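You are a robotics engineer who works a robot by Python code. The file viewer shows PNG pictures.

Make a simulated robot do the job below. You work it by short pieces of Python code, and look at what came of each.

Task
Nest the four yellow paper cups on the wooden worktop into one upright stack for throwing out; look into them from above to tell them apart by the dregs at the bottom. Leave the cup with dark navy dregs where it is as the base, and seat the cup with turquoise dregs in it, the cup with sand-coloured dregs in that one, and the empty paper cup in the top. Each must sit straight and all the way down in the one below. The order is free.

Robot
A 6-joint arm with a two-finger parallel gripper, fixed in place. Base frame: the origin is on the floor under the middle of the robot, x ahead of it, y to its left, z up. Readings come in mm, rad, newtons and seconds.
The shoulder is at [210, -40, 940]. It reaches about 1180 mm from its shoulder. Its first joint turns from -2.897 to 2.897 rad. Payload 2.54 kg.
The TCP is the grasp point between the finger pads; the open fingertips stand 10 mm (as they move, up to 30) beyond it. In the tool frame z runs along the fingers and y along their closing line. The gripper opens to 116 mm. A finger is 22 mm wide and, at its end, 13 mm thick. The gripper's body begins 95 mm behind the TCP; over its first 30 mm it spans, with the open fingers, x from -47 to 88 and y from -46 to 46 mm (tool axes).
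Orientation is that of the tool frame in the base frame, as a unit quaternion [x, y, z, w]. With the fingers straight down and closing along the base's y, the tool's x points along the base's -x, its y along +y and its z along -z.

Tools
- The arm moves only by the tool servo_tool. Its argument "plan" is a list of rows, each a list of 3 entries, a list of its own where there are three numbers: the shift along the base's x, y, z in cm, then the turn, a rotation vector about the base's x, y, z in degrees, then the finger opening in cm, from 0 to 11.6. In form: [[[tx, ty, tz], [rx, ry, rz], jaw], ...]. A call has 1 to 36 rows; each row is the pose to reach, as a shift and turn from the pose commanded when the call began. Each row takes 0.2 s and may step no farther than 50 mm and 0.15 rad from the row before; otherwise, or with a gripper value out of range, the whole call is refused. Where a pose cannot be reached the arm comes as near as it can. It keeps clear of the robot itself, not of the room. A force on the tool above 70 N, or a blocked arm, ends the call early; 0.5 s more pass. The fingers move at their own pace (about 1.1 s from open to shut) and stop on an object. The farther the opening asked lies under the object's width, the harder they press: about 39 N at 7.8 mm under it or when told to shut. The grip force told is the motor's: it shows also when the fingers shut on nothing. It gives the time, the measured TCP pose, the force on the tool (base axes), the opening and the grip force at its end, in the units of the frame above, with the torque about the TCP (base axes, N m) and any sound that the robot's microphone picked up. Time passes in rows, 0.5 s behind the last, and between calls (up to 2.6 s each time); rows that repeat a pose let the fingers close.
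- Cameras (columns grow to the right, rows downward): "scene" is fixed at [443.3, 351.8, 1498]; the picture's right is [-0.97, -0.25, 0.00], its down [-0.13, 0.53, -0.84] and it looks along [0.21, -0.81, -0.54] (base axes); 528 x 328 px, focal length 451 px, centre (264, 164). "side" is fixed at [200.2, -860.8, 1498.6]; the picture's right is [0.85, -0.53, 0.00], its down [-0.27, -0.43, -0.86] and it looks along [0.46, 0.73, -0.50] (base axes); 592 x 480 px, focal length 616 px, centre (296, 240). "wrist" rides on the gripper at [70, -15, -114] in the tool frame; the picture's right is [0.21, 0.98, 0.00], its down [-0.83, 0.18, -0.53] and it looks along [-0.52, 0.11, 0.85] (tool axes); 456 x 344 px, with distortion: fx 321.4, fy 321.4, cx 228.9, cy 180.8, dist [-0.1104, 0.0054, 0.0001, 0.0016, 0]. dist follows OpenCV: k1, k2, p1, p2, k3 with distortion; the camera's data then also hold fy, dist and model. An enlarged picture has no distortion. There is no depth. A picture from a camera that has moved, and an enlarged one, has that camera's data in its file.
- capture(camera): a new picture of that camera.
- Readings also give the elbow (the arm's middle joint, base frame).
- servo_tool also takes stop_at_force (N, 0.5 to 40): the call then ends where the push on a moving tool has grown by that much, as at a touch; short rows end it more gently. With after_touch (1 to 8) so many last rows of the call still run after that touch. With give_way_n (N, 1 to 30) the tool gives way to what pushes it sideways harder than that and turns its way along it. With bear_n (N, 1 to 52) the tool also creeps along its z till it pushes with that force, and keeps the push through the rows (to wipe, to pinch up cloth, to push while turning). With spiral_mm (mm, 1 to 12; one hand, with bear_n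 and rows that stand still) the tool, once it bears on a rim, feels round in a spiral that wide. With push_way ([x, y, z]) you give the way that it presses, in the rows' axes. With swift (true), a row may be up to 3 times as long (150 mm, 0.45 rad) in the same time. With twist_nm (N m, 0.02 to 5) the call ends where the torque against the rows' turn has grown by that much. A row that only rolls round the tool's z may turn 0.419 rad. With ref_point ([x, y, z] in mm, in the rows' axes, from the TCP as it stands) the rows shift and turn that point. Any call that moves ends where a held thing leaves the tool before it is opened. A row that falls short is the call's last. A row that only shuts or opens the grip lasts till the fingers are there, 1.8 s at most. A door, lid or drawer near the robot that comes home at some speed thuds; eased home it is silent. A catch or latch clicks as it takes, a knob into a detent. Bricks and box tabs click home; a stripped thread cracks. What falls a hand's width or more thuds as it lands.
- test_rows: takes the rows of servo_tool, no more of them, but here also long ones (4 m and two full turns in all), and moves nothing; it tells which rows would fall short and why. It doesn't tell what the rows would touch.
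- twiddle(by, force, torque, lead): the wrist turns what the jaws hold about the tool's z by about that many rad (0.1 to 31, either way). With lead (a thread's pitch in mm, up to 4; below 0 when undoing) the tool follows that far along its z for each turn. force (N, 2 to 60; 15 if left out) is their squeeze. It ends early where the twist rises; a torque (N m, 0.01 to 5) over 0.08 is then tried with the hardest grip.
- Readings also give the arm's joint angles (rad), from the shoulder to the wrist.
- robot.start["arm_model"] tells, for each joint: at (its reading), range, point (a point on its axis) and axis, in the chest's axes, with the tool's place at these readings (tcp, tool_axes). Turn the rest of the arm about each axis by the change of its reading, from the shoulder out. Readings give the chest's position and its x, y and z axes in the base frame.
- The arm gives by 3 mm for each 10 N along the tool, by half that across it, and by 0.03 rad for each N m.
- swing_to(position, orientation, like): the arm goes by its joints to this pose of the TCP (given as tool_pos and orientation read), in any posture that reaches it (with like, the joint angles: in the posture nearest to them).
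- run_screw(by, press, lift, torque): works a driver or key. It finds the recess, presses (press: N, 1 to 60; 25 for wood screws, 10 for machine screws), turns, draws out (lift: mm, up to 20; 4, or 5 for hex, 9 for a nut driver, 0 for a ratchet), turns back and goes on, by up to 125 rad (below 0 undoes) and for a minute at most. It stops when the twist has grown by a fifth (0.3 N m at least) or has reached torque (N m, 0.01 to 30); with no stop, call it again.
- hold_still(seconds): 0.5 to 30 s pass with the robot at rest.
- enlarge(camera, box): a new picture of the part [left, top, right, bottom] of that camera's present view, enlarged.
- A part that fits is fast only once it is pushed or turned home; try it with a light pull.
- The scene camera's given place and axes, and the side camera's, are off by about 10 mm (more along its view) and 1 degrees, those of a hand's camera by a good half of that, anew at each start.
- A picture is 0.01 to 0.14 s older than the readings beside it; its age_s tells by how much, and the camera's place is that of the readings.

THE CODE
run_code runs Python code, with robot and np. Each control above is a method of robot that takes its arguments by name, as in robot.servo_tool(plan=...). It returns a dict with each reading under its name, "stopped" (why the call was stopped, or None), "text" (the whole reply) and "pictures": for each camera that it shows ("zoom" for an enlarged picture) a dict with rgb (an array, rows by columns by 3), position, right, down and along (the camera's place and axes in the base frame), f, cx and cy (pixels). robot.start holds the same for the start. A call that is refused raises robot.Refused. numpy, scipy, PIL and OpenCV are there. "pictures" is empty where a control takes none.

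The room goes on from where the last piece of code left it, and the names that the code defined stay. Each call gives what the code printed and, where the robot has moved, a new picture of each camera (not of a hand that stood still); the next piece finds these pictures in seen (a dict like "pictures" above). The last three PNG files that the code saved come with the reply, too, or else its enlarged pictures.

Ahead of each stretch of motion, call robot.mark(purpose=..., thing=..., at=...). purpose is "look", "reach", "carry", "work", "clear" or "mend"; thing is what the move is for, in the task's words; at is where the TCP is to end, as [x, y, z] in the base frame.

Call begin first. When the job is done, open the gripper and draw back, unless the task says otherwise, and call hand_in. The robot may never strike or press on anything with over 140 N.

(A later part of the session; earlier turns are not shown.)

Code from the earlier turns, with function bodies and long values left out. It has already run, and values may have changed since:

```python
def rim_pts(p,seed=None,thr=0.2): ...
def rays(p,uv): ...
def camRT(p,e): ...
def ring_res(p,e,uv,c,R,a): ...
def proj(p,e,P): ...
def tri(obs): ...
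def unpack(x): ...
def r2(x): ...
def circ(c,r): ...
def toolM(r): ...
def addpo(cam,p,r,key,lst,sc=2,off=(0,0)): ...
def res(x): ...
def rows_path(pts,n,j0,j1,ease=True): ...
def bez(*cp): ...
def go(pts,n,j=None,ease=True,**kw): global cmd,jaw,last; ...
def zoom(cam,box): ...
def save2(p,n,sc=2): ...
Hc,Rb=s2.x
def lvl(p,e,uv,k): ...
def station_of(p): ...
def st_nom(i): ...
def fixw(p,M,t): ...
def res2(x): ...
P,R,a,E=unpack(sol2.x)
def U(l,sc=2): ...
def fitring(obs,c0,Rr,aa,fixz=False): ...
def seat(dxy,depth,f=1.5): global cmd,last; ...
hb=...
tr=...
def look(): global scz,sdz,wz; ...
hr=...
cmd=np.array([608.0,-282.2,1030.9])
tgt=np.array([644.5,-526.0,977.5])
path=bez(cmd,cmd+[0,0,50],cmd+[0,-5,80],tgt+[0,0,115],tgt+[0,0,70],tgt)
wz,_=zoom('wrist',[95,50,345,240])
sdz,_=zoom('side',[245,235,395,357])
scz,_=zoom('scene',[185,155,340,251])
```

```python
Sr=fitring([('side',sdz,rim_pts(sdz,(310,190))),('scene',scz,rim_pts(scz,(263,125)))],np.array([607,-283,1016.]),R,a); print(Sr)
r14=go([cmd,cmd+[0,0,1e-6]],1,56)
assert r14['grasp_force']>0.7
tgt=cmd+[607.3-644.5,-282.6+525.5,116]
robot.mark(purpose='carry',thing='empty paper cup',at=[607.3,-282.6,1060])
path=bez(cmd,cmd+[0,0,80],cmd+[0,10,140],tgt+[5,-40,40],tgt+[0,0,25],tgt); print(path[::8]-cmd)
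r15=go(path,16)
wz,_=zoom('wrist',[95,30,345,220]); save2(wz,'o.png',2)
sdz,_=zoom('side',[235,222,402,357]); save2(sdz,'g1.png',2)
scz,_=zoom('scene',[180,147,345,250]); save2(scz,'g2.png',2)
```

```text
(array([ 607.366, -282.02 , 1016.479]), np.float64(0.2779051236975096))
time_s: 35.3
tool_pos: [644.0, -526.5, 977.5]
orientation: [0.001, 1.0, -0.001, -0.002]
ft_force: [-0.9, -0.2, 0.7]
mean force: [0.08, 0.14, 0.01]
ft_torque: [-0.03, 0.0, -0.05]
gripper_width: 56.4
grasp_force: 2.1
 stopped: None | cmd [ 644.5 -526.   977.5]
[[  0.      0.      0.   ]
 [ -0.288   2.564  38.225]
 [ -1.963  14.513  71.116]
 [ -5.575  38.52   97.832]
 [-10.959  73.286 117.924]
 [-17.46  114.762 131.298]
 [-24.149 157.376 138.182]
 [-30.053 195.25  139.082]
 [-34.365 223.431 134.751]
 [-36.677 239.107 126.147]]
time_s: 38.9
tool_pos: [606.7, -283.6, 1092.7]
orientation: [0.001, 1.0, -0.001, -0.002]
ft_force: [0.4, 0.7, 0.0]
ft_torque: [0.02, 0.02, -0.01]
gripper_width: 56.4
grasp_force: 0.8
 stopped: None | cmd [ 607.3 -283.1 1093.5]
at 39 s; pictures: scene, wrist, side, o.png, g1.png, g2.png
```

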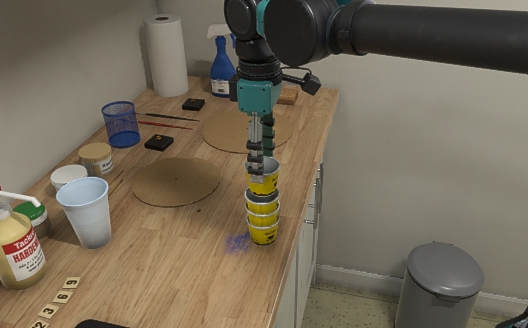

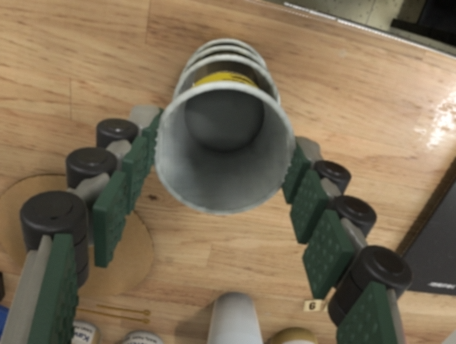

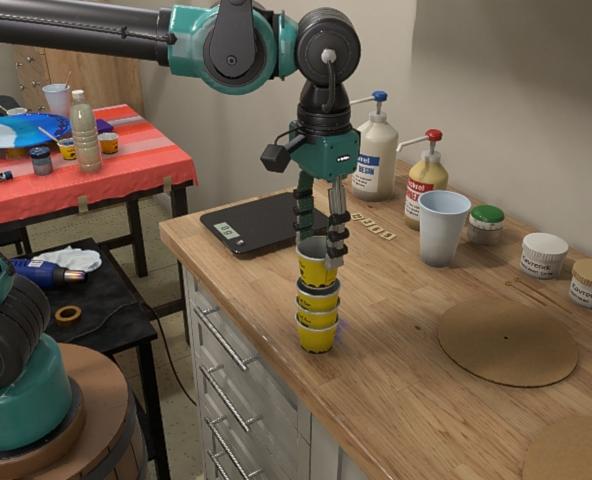

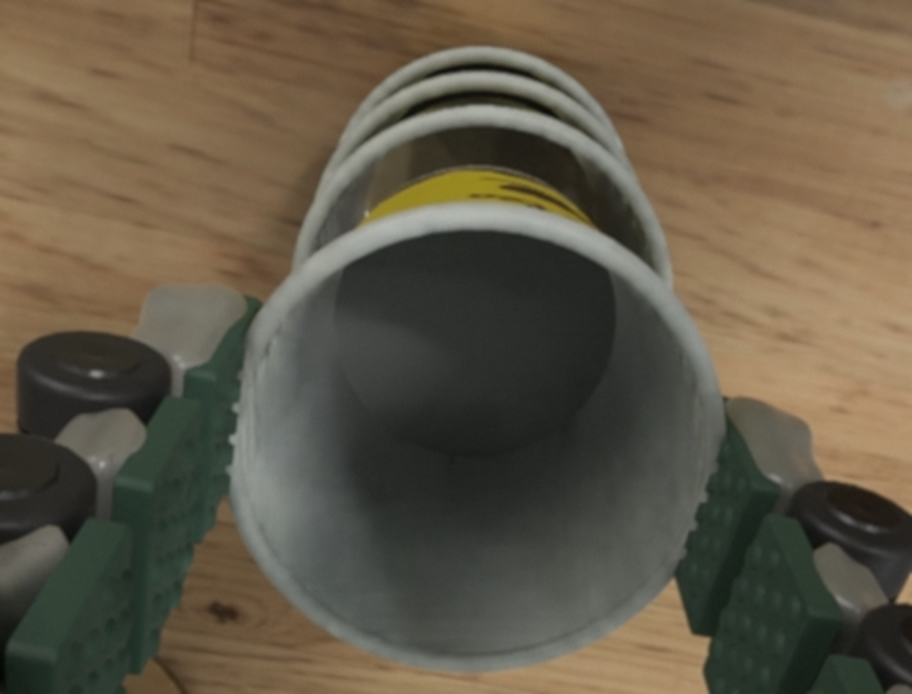

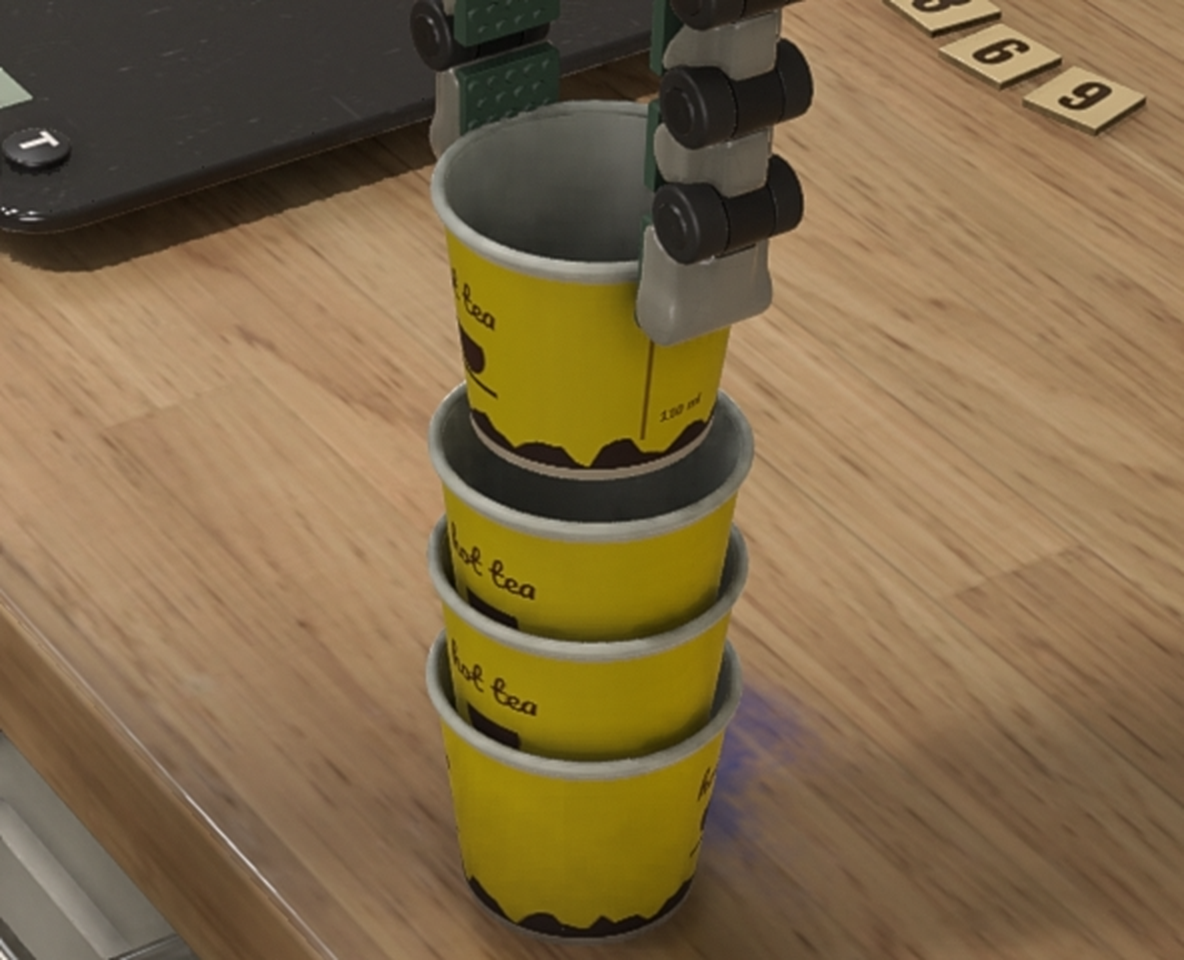

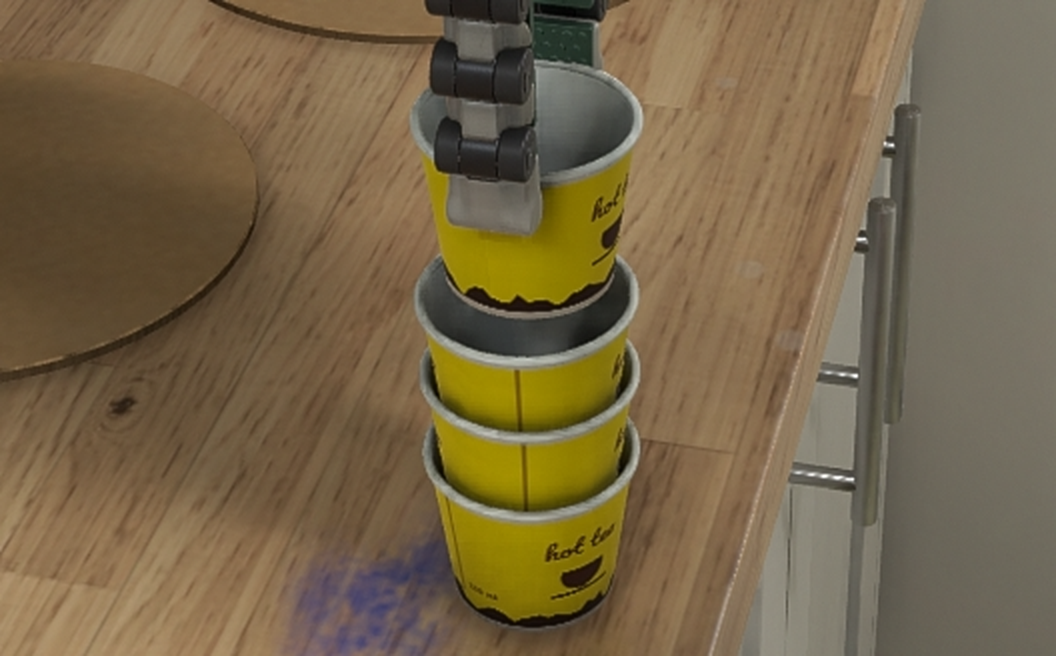

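```python
hb=fitring([('side',sdz,U([(590,480),(530,470),(488,447),(472,425),(650,472),(700,445)])),('scene',scz,U([(530,320),(485,312),(452,290),(580,311),(609,287)]))],np.array([605,-284,1026.]),Rb,0); print(hb)
r16=seat(np.clip(np.array([607.2,-282.4])-hb[0][:2]-[0.8,0.5],-1,1),36)
def look():
    global wz,sdz,scz
    wz,_=zoom('wrist',[95,30,345,220]); save2(wz,'o.png',2)
    sdz,_=zoom('side',[245,238,395,360]); save2(sdz,'g1.png',2)
    scz,_=zoom('scene',[190,158,338,250]); save2(scz,'g2.png',2)
look()
```

```text
(array([ 606.481, -283.18 , 1025.13 ]), np.float64(0.2132734993826033))
time_s: 41.8
tool_pos: [607.0, -281.1, 1058.6]
orientation: [0.001, 1.0, -0.001, -0.002]
ft_force: [0.4, 0.1, 0.0]
ft_torque: [0.02, -0.01, 0.04]
gripper_width: 56.4
grasp_force: 0.3
joint angles: [0.546, -0.047, 0.0, 1.775, -0.002, 1.574, -0.546]
elbow: [189.7, -30.2, 1384.7]
joints allow a turn about the tool's z of: [3.491, -2.443]
chest position: [210.7, -1.0, 938.6]
chest axes: [[1.0, 0.0, -0.0007], [0.0, 1.0, 0.0007], [0.0007, -0.0007, 1.0]] None
at 42 s; pictures: scene, wrist, side, o.png, g1.png, g2.png
```

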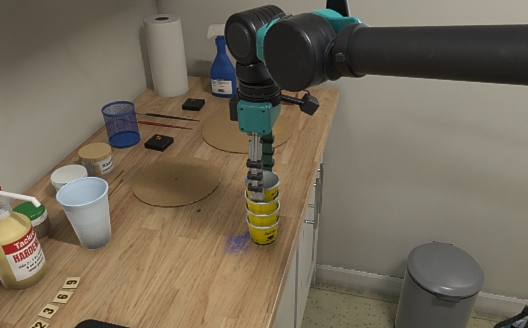

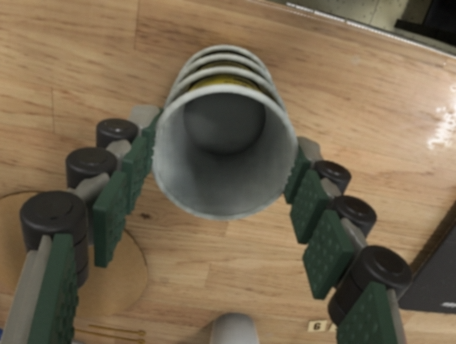

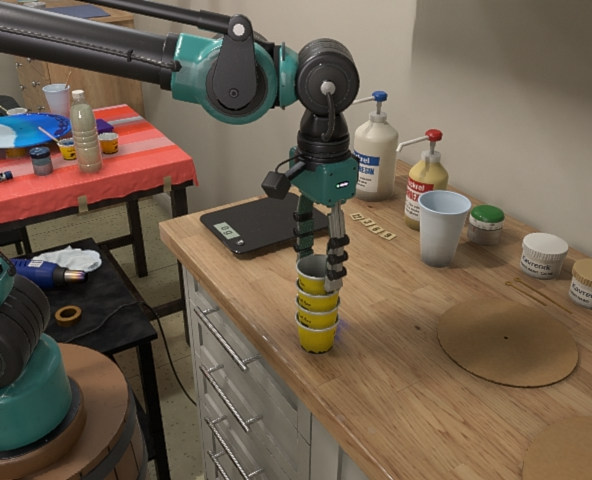

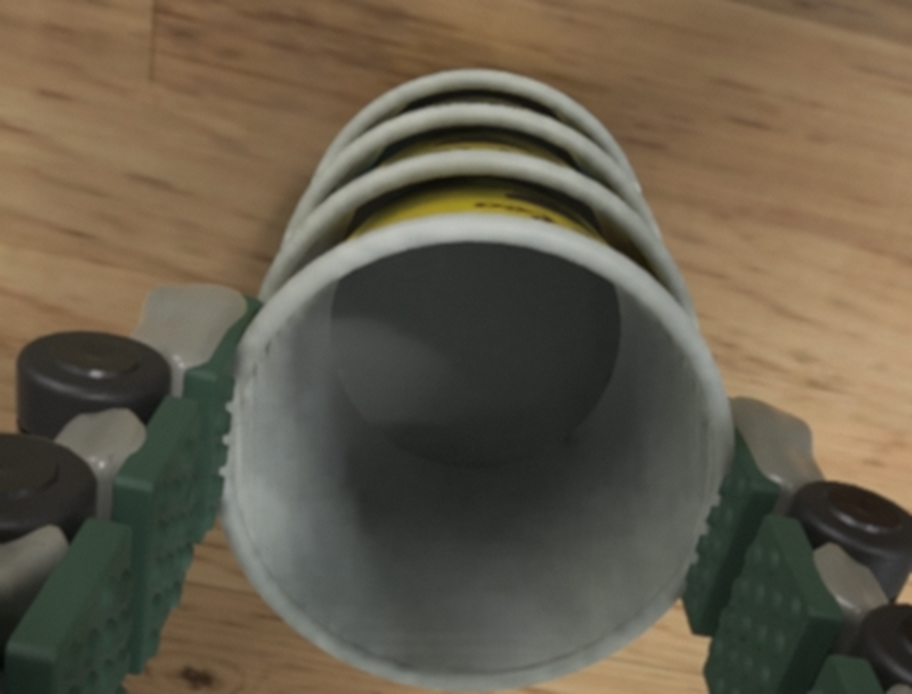

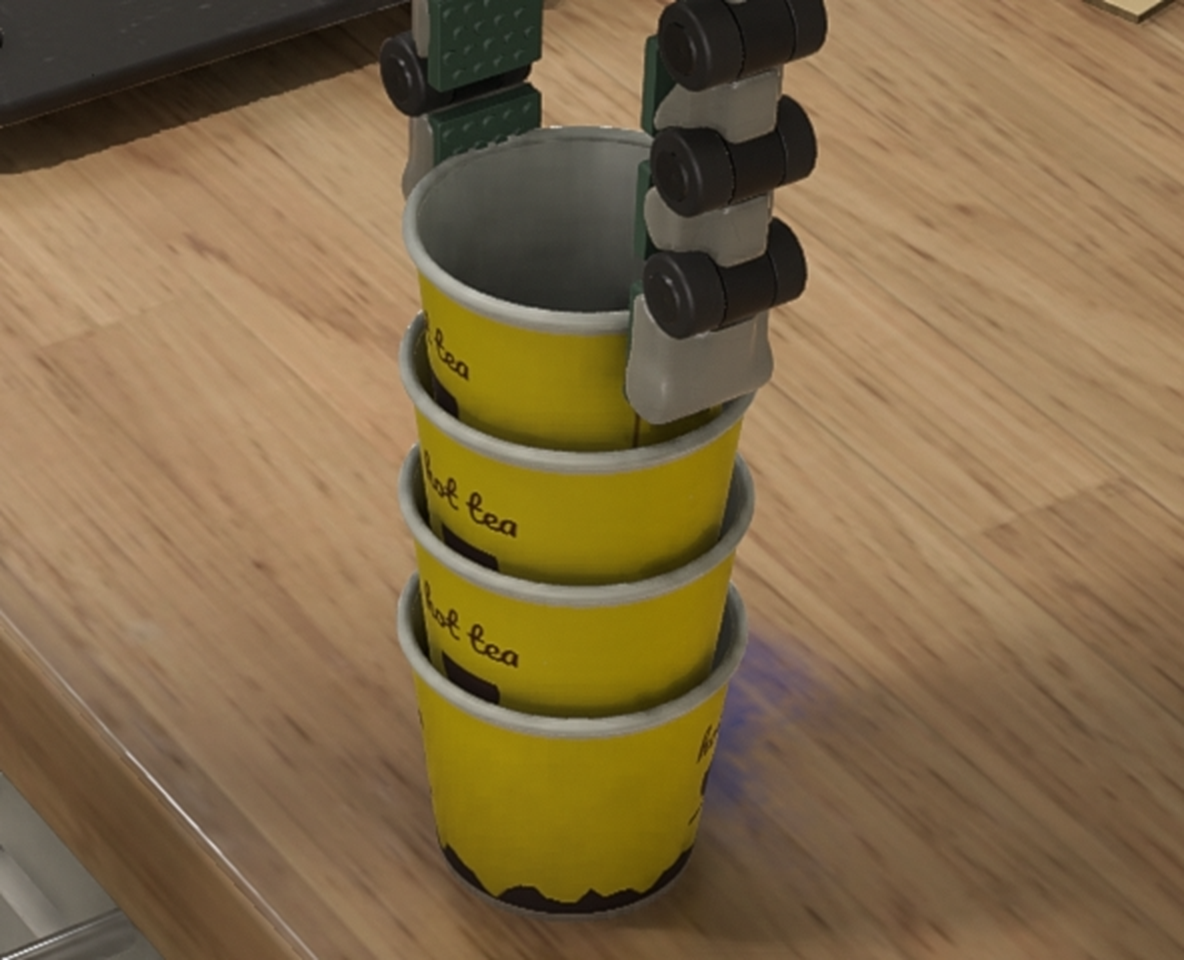

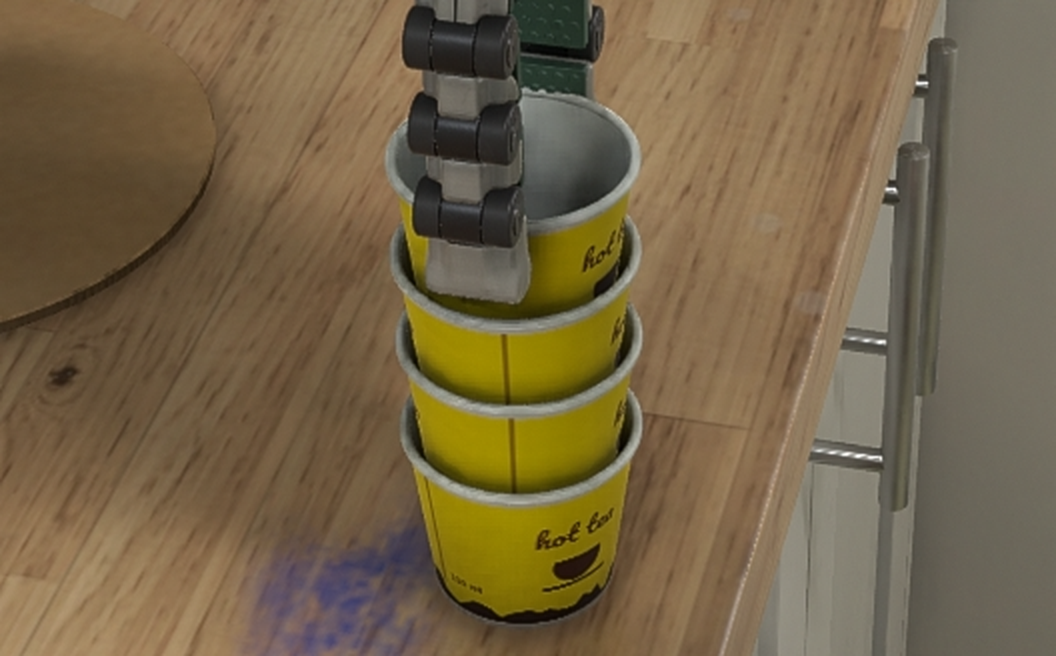

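```python
print('E',fitring([('side',sdz,U([(402,226),(421,277),(480,315),(585,336),(585,126),(635,129),(422,180)])),('scene',scz,U([(385,158),(642,158),(603,106),(550,91),(400,126),(580,226),(402,197),(626,196)]))],np.array([605,-284,1044.]),R,a))
print('S',fitring([('side',sdz,U([(399,360),(417,414),(480,454),(580,474),(690,452),(420,314)])),('scene',scz,U([(389,256),(642,254),(515,335),(440,319),(595,316)]))],np.array([605,-284,1016.]),R,a))
print('T',fitring([('side',sdz,U([(398,490),(755,495),(480,588),(578,608),(690,582)])),('scene',scz,U([(394,340),(643,338),(518,419),(445,404),(595,400)]))],np.array([605,-284,988.]),R,a))
print('N',fitring([('side',sdz,U([(397,622),(748,628),(480,721),(572,739),(680,715)])),('scene',scz,U([(400,427),(643,425),(520,506),(450,492),(595,488)]))],np.array([605,-284,960.]),R,a))
```

```text
E (array([ 607.568, -282.442, 1044.427]), np.float64(0.32150218174390616))
S (array([ 607.449, -281.78 , 1015.477]), np.float64(0.20506662638903211))
T (array([ 607.264, -282.788,  988.161]), np.float64(0.22069067162634035))
N (array([ 607.028, -282.967,  959.559]), np.float64(0.17701006841389144))
at 42 s; pictures: none, as the robot has not moved
```

```python
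robot.mark(purpose='work',thing='empty paper cup',at=[607.3,-282,1075])
plan=[[[0,-0.04*min(1,z/10),z/10],[0,0,0],j/10] for z,j in ((0,66),(3,66),(12,66),(20,66),(21.5,49),(21.5,49))]
r17=robot.servo_tool(plan=plan); jaw=49.; print(r17['text'].split('joint')[0])
assert r17['stopped'] is None and r17['grasp_force']<0.8 and r17['tool_pos'][2]>1076.5
r18=robot.servo_tool(plan=[[[0,0,0],[0,0,0],4.9]]*7,bear_n=7); print(r18['text'].split('joint')[0])
look()
```

```text
time_s: 43.7
tool_pos: [607.0, -283.3, 1078.2]
orientation: [0.0, 1.0, 0.0, -0.004]
ft_force: [0.2, 0.4, 0.1]
ft_torque: [0.03, 0.0, 0.01]
gripper_width: 49.1
grasp_force: 0.0

time_s: 45.3
tool_pos: [607.5, -283.4, 1076.0]
orientation: [0.0, 1.0, -0.001, -0.003]
ft_force: [0.3, -0.6, 6.6]
mean force: [0.0, -0.18, 4.35]
ft_torque: [-0.08, -0.04, 0.0]
gripper_width: 49.5
grasp_force: 0.8
at 45 s; pictures: scene, wrist, side, o.png, g1.png, g2.png
```

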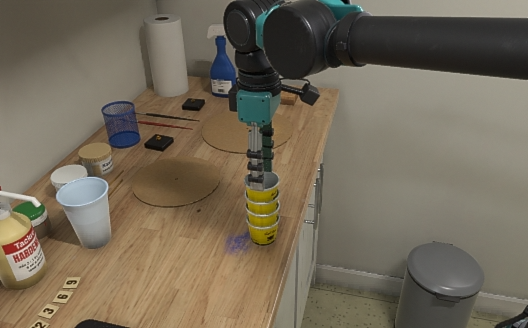

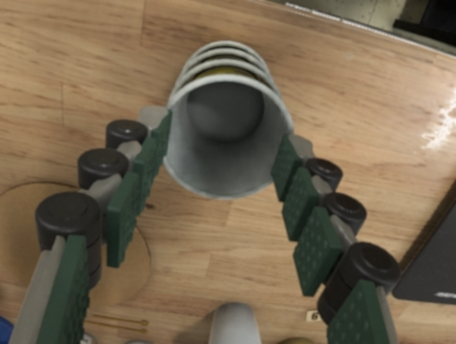

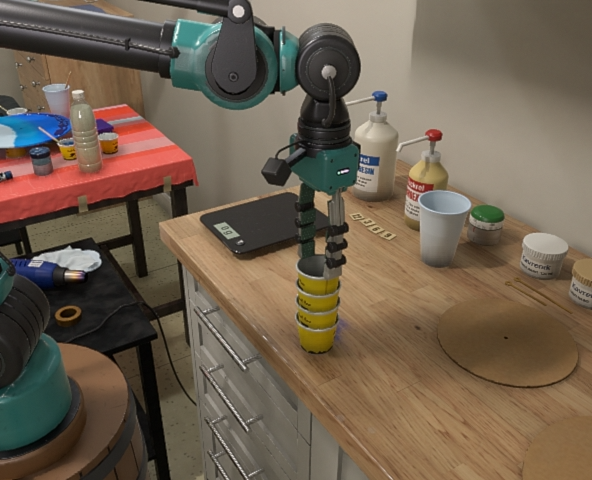

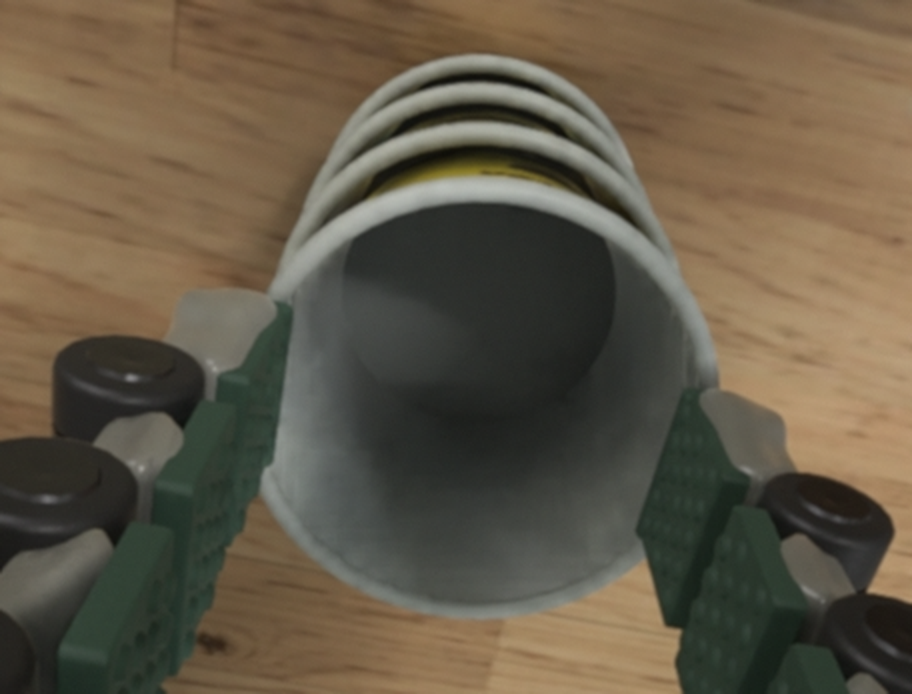

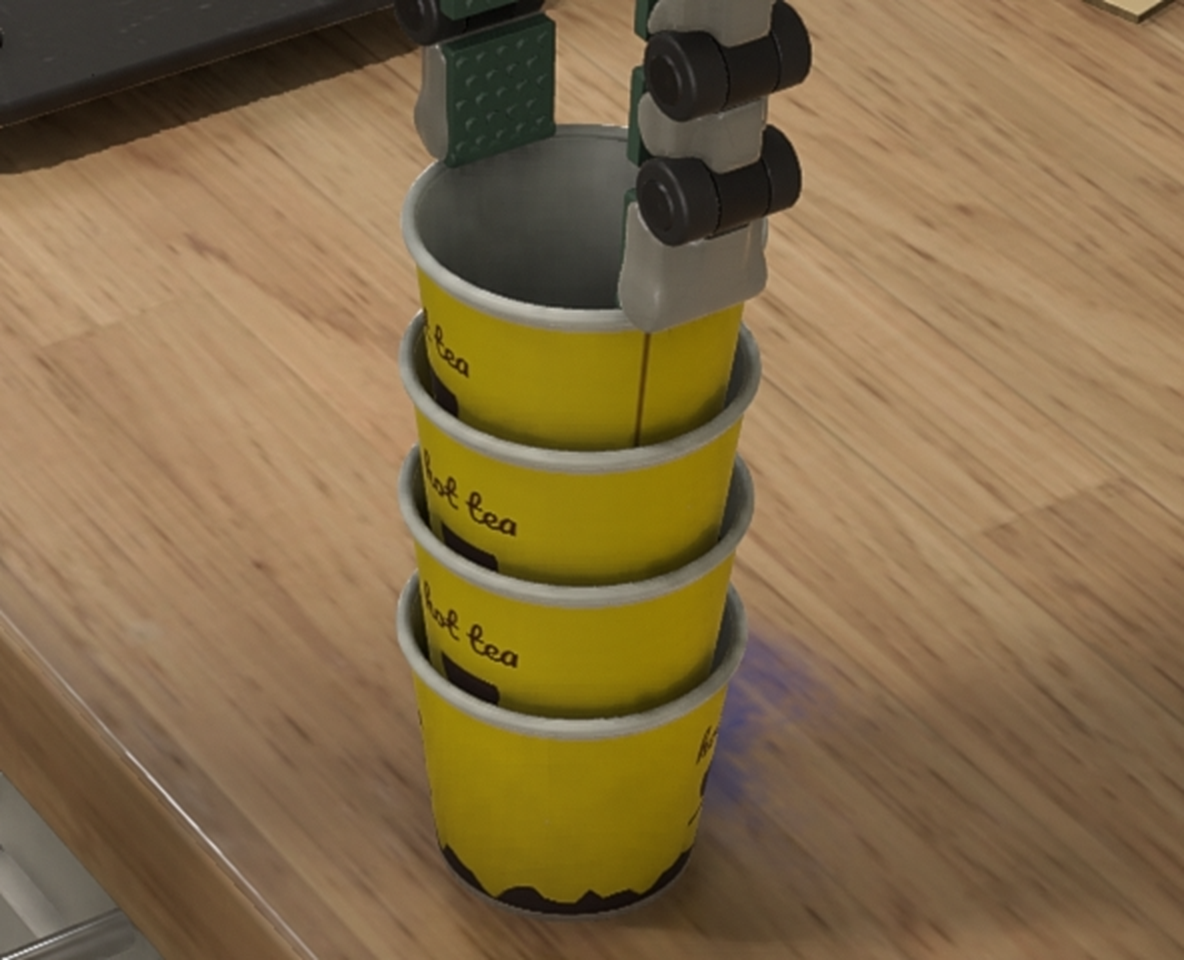

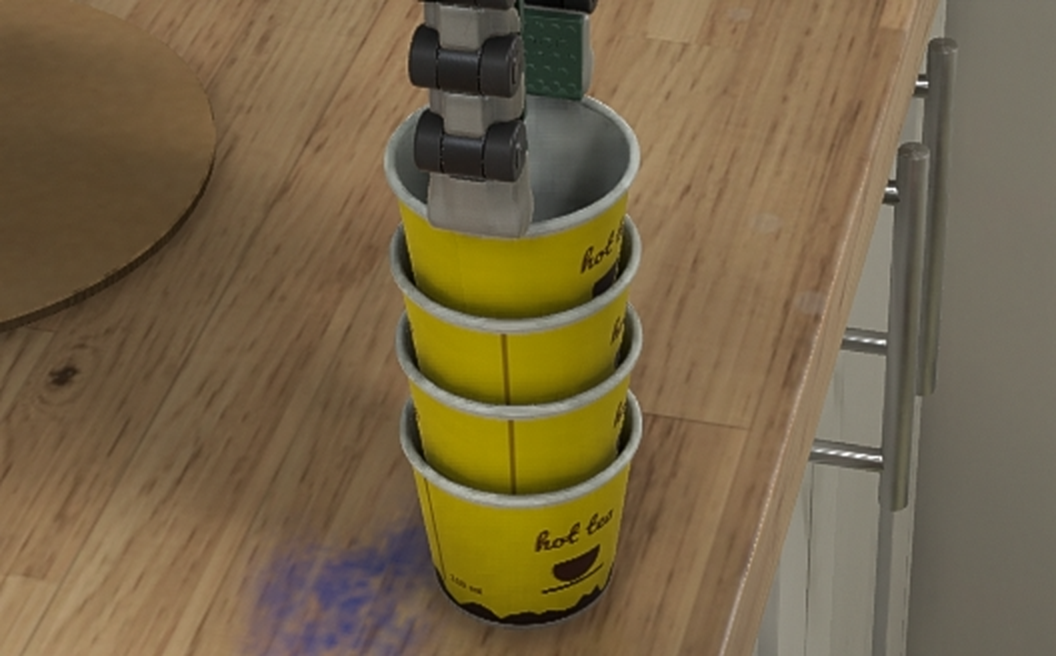

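```python
cmd=np.array([607.5,-283,1074.]); tgt=np.array([545.,-295,1200.])
robot.mark(purpose='clear',thing='stack of paper cups',at=list(tgt))
plan=rows_path(bez(cmd,cmd+[0,0,70],tgt),9,49,116)
for row in plan[:2]: row[2]=4.9
r19=robot.servo_tool(plan=plan); print(r19['text'].split('joint')[0])
look()
print(fitring([('side',sdz,rim_pts(sdz,(310,110))),('scene',scz,rim_pts(scz,(257,80)))],np.array([607,-283,1044.]),R,a))
```

```text
time_s: 47.5
tool_pos: [544.8, -295.4, 1199.5]
orientation: [0.0, 1.0, -0.001, -0.002]
ft_force: [-1.5, -0.9, 0.2]
ft_torque: [0.01, 0.01, 0.0]
gripper_width: 115.9
grasp_force: 0.1

(array([ 607.635, -281.581, 1045.875]), np.float64(0.2591894084388927))
at 48 s; pictures: scene, wrist, side, o.png, g1.png, g2.png
```

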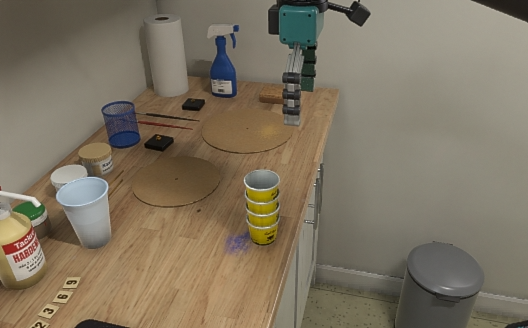

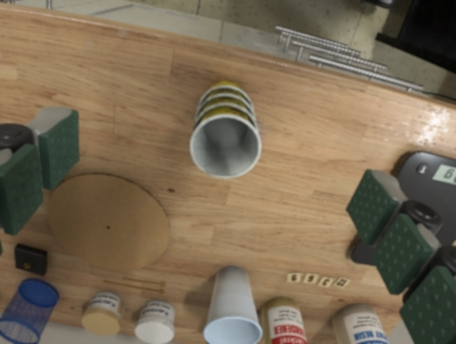

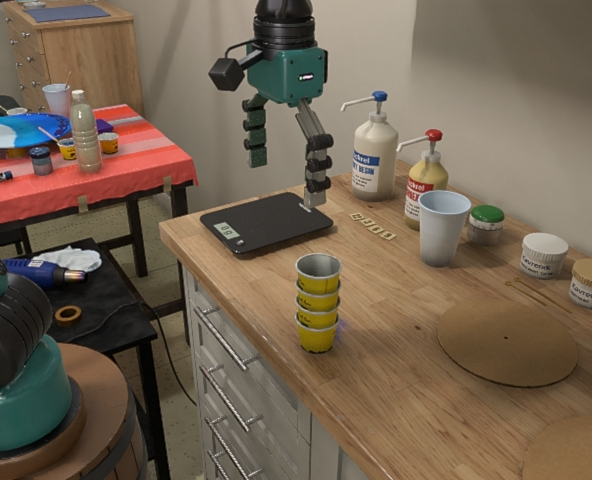

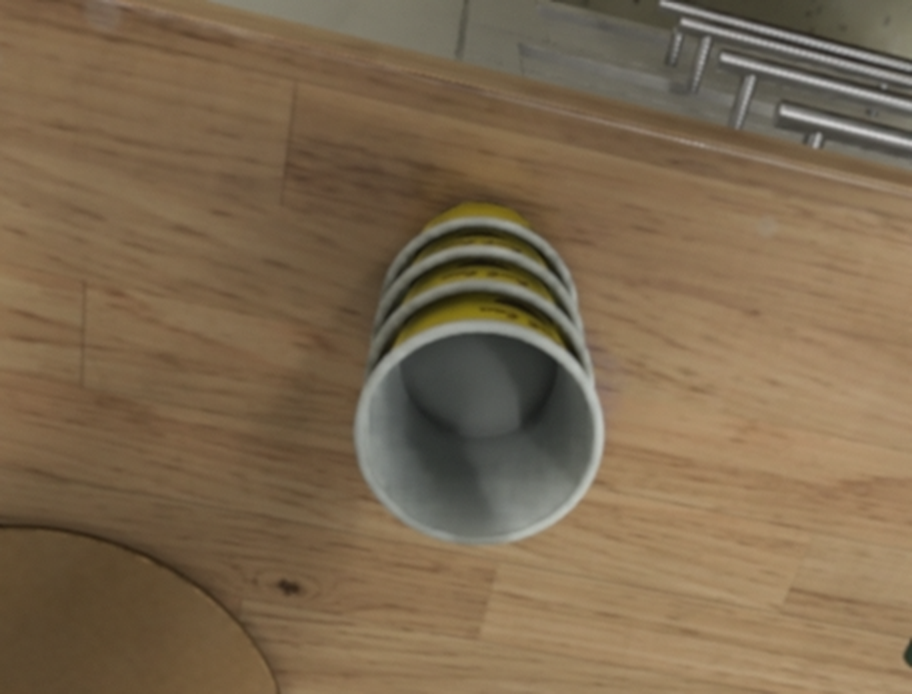

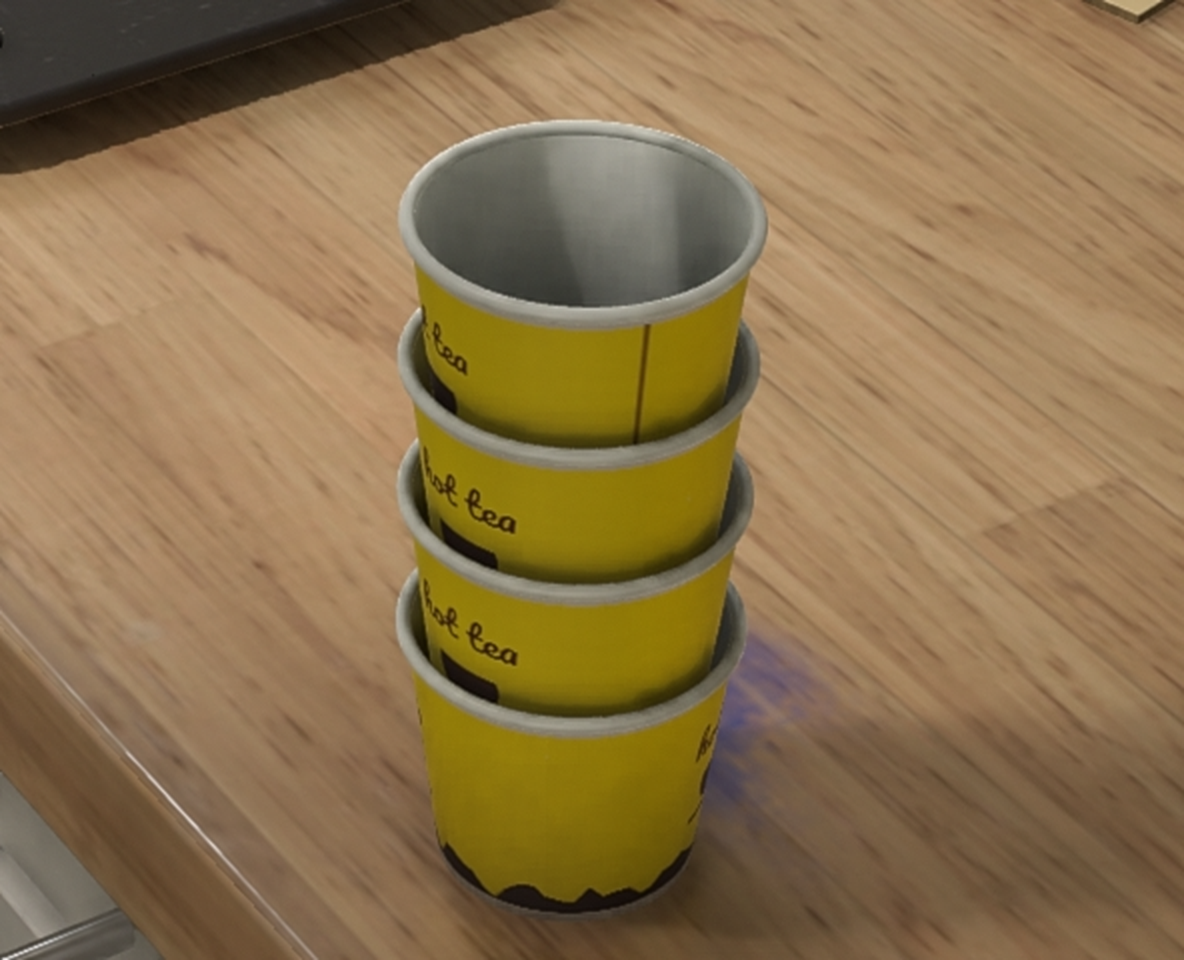

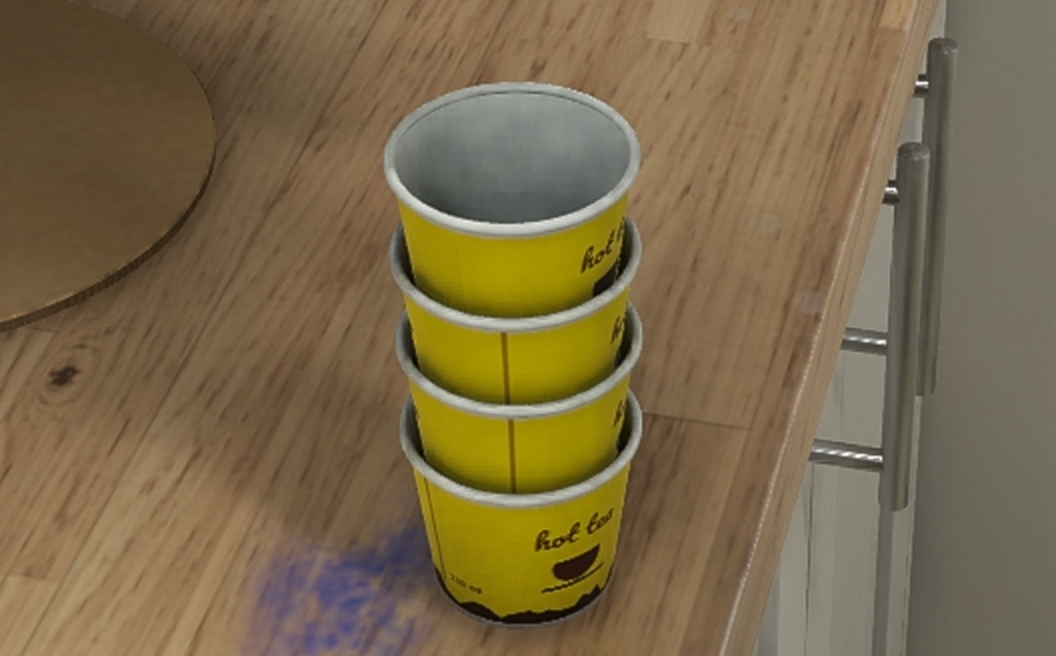

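Request:
hand_in()

```text
Handed in.
```

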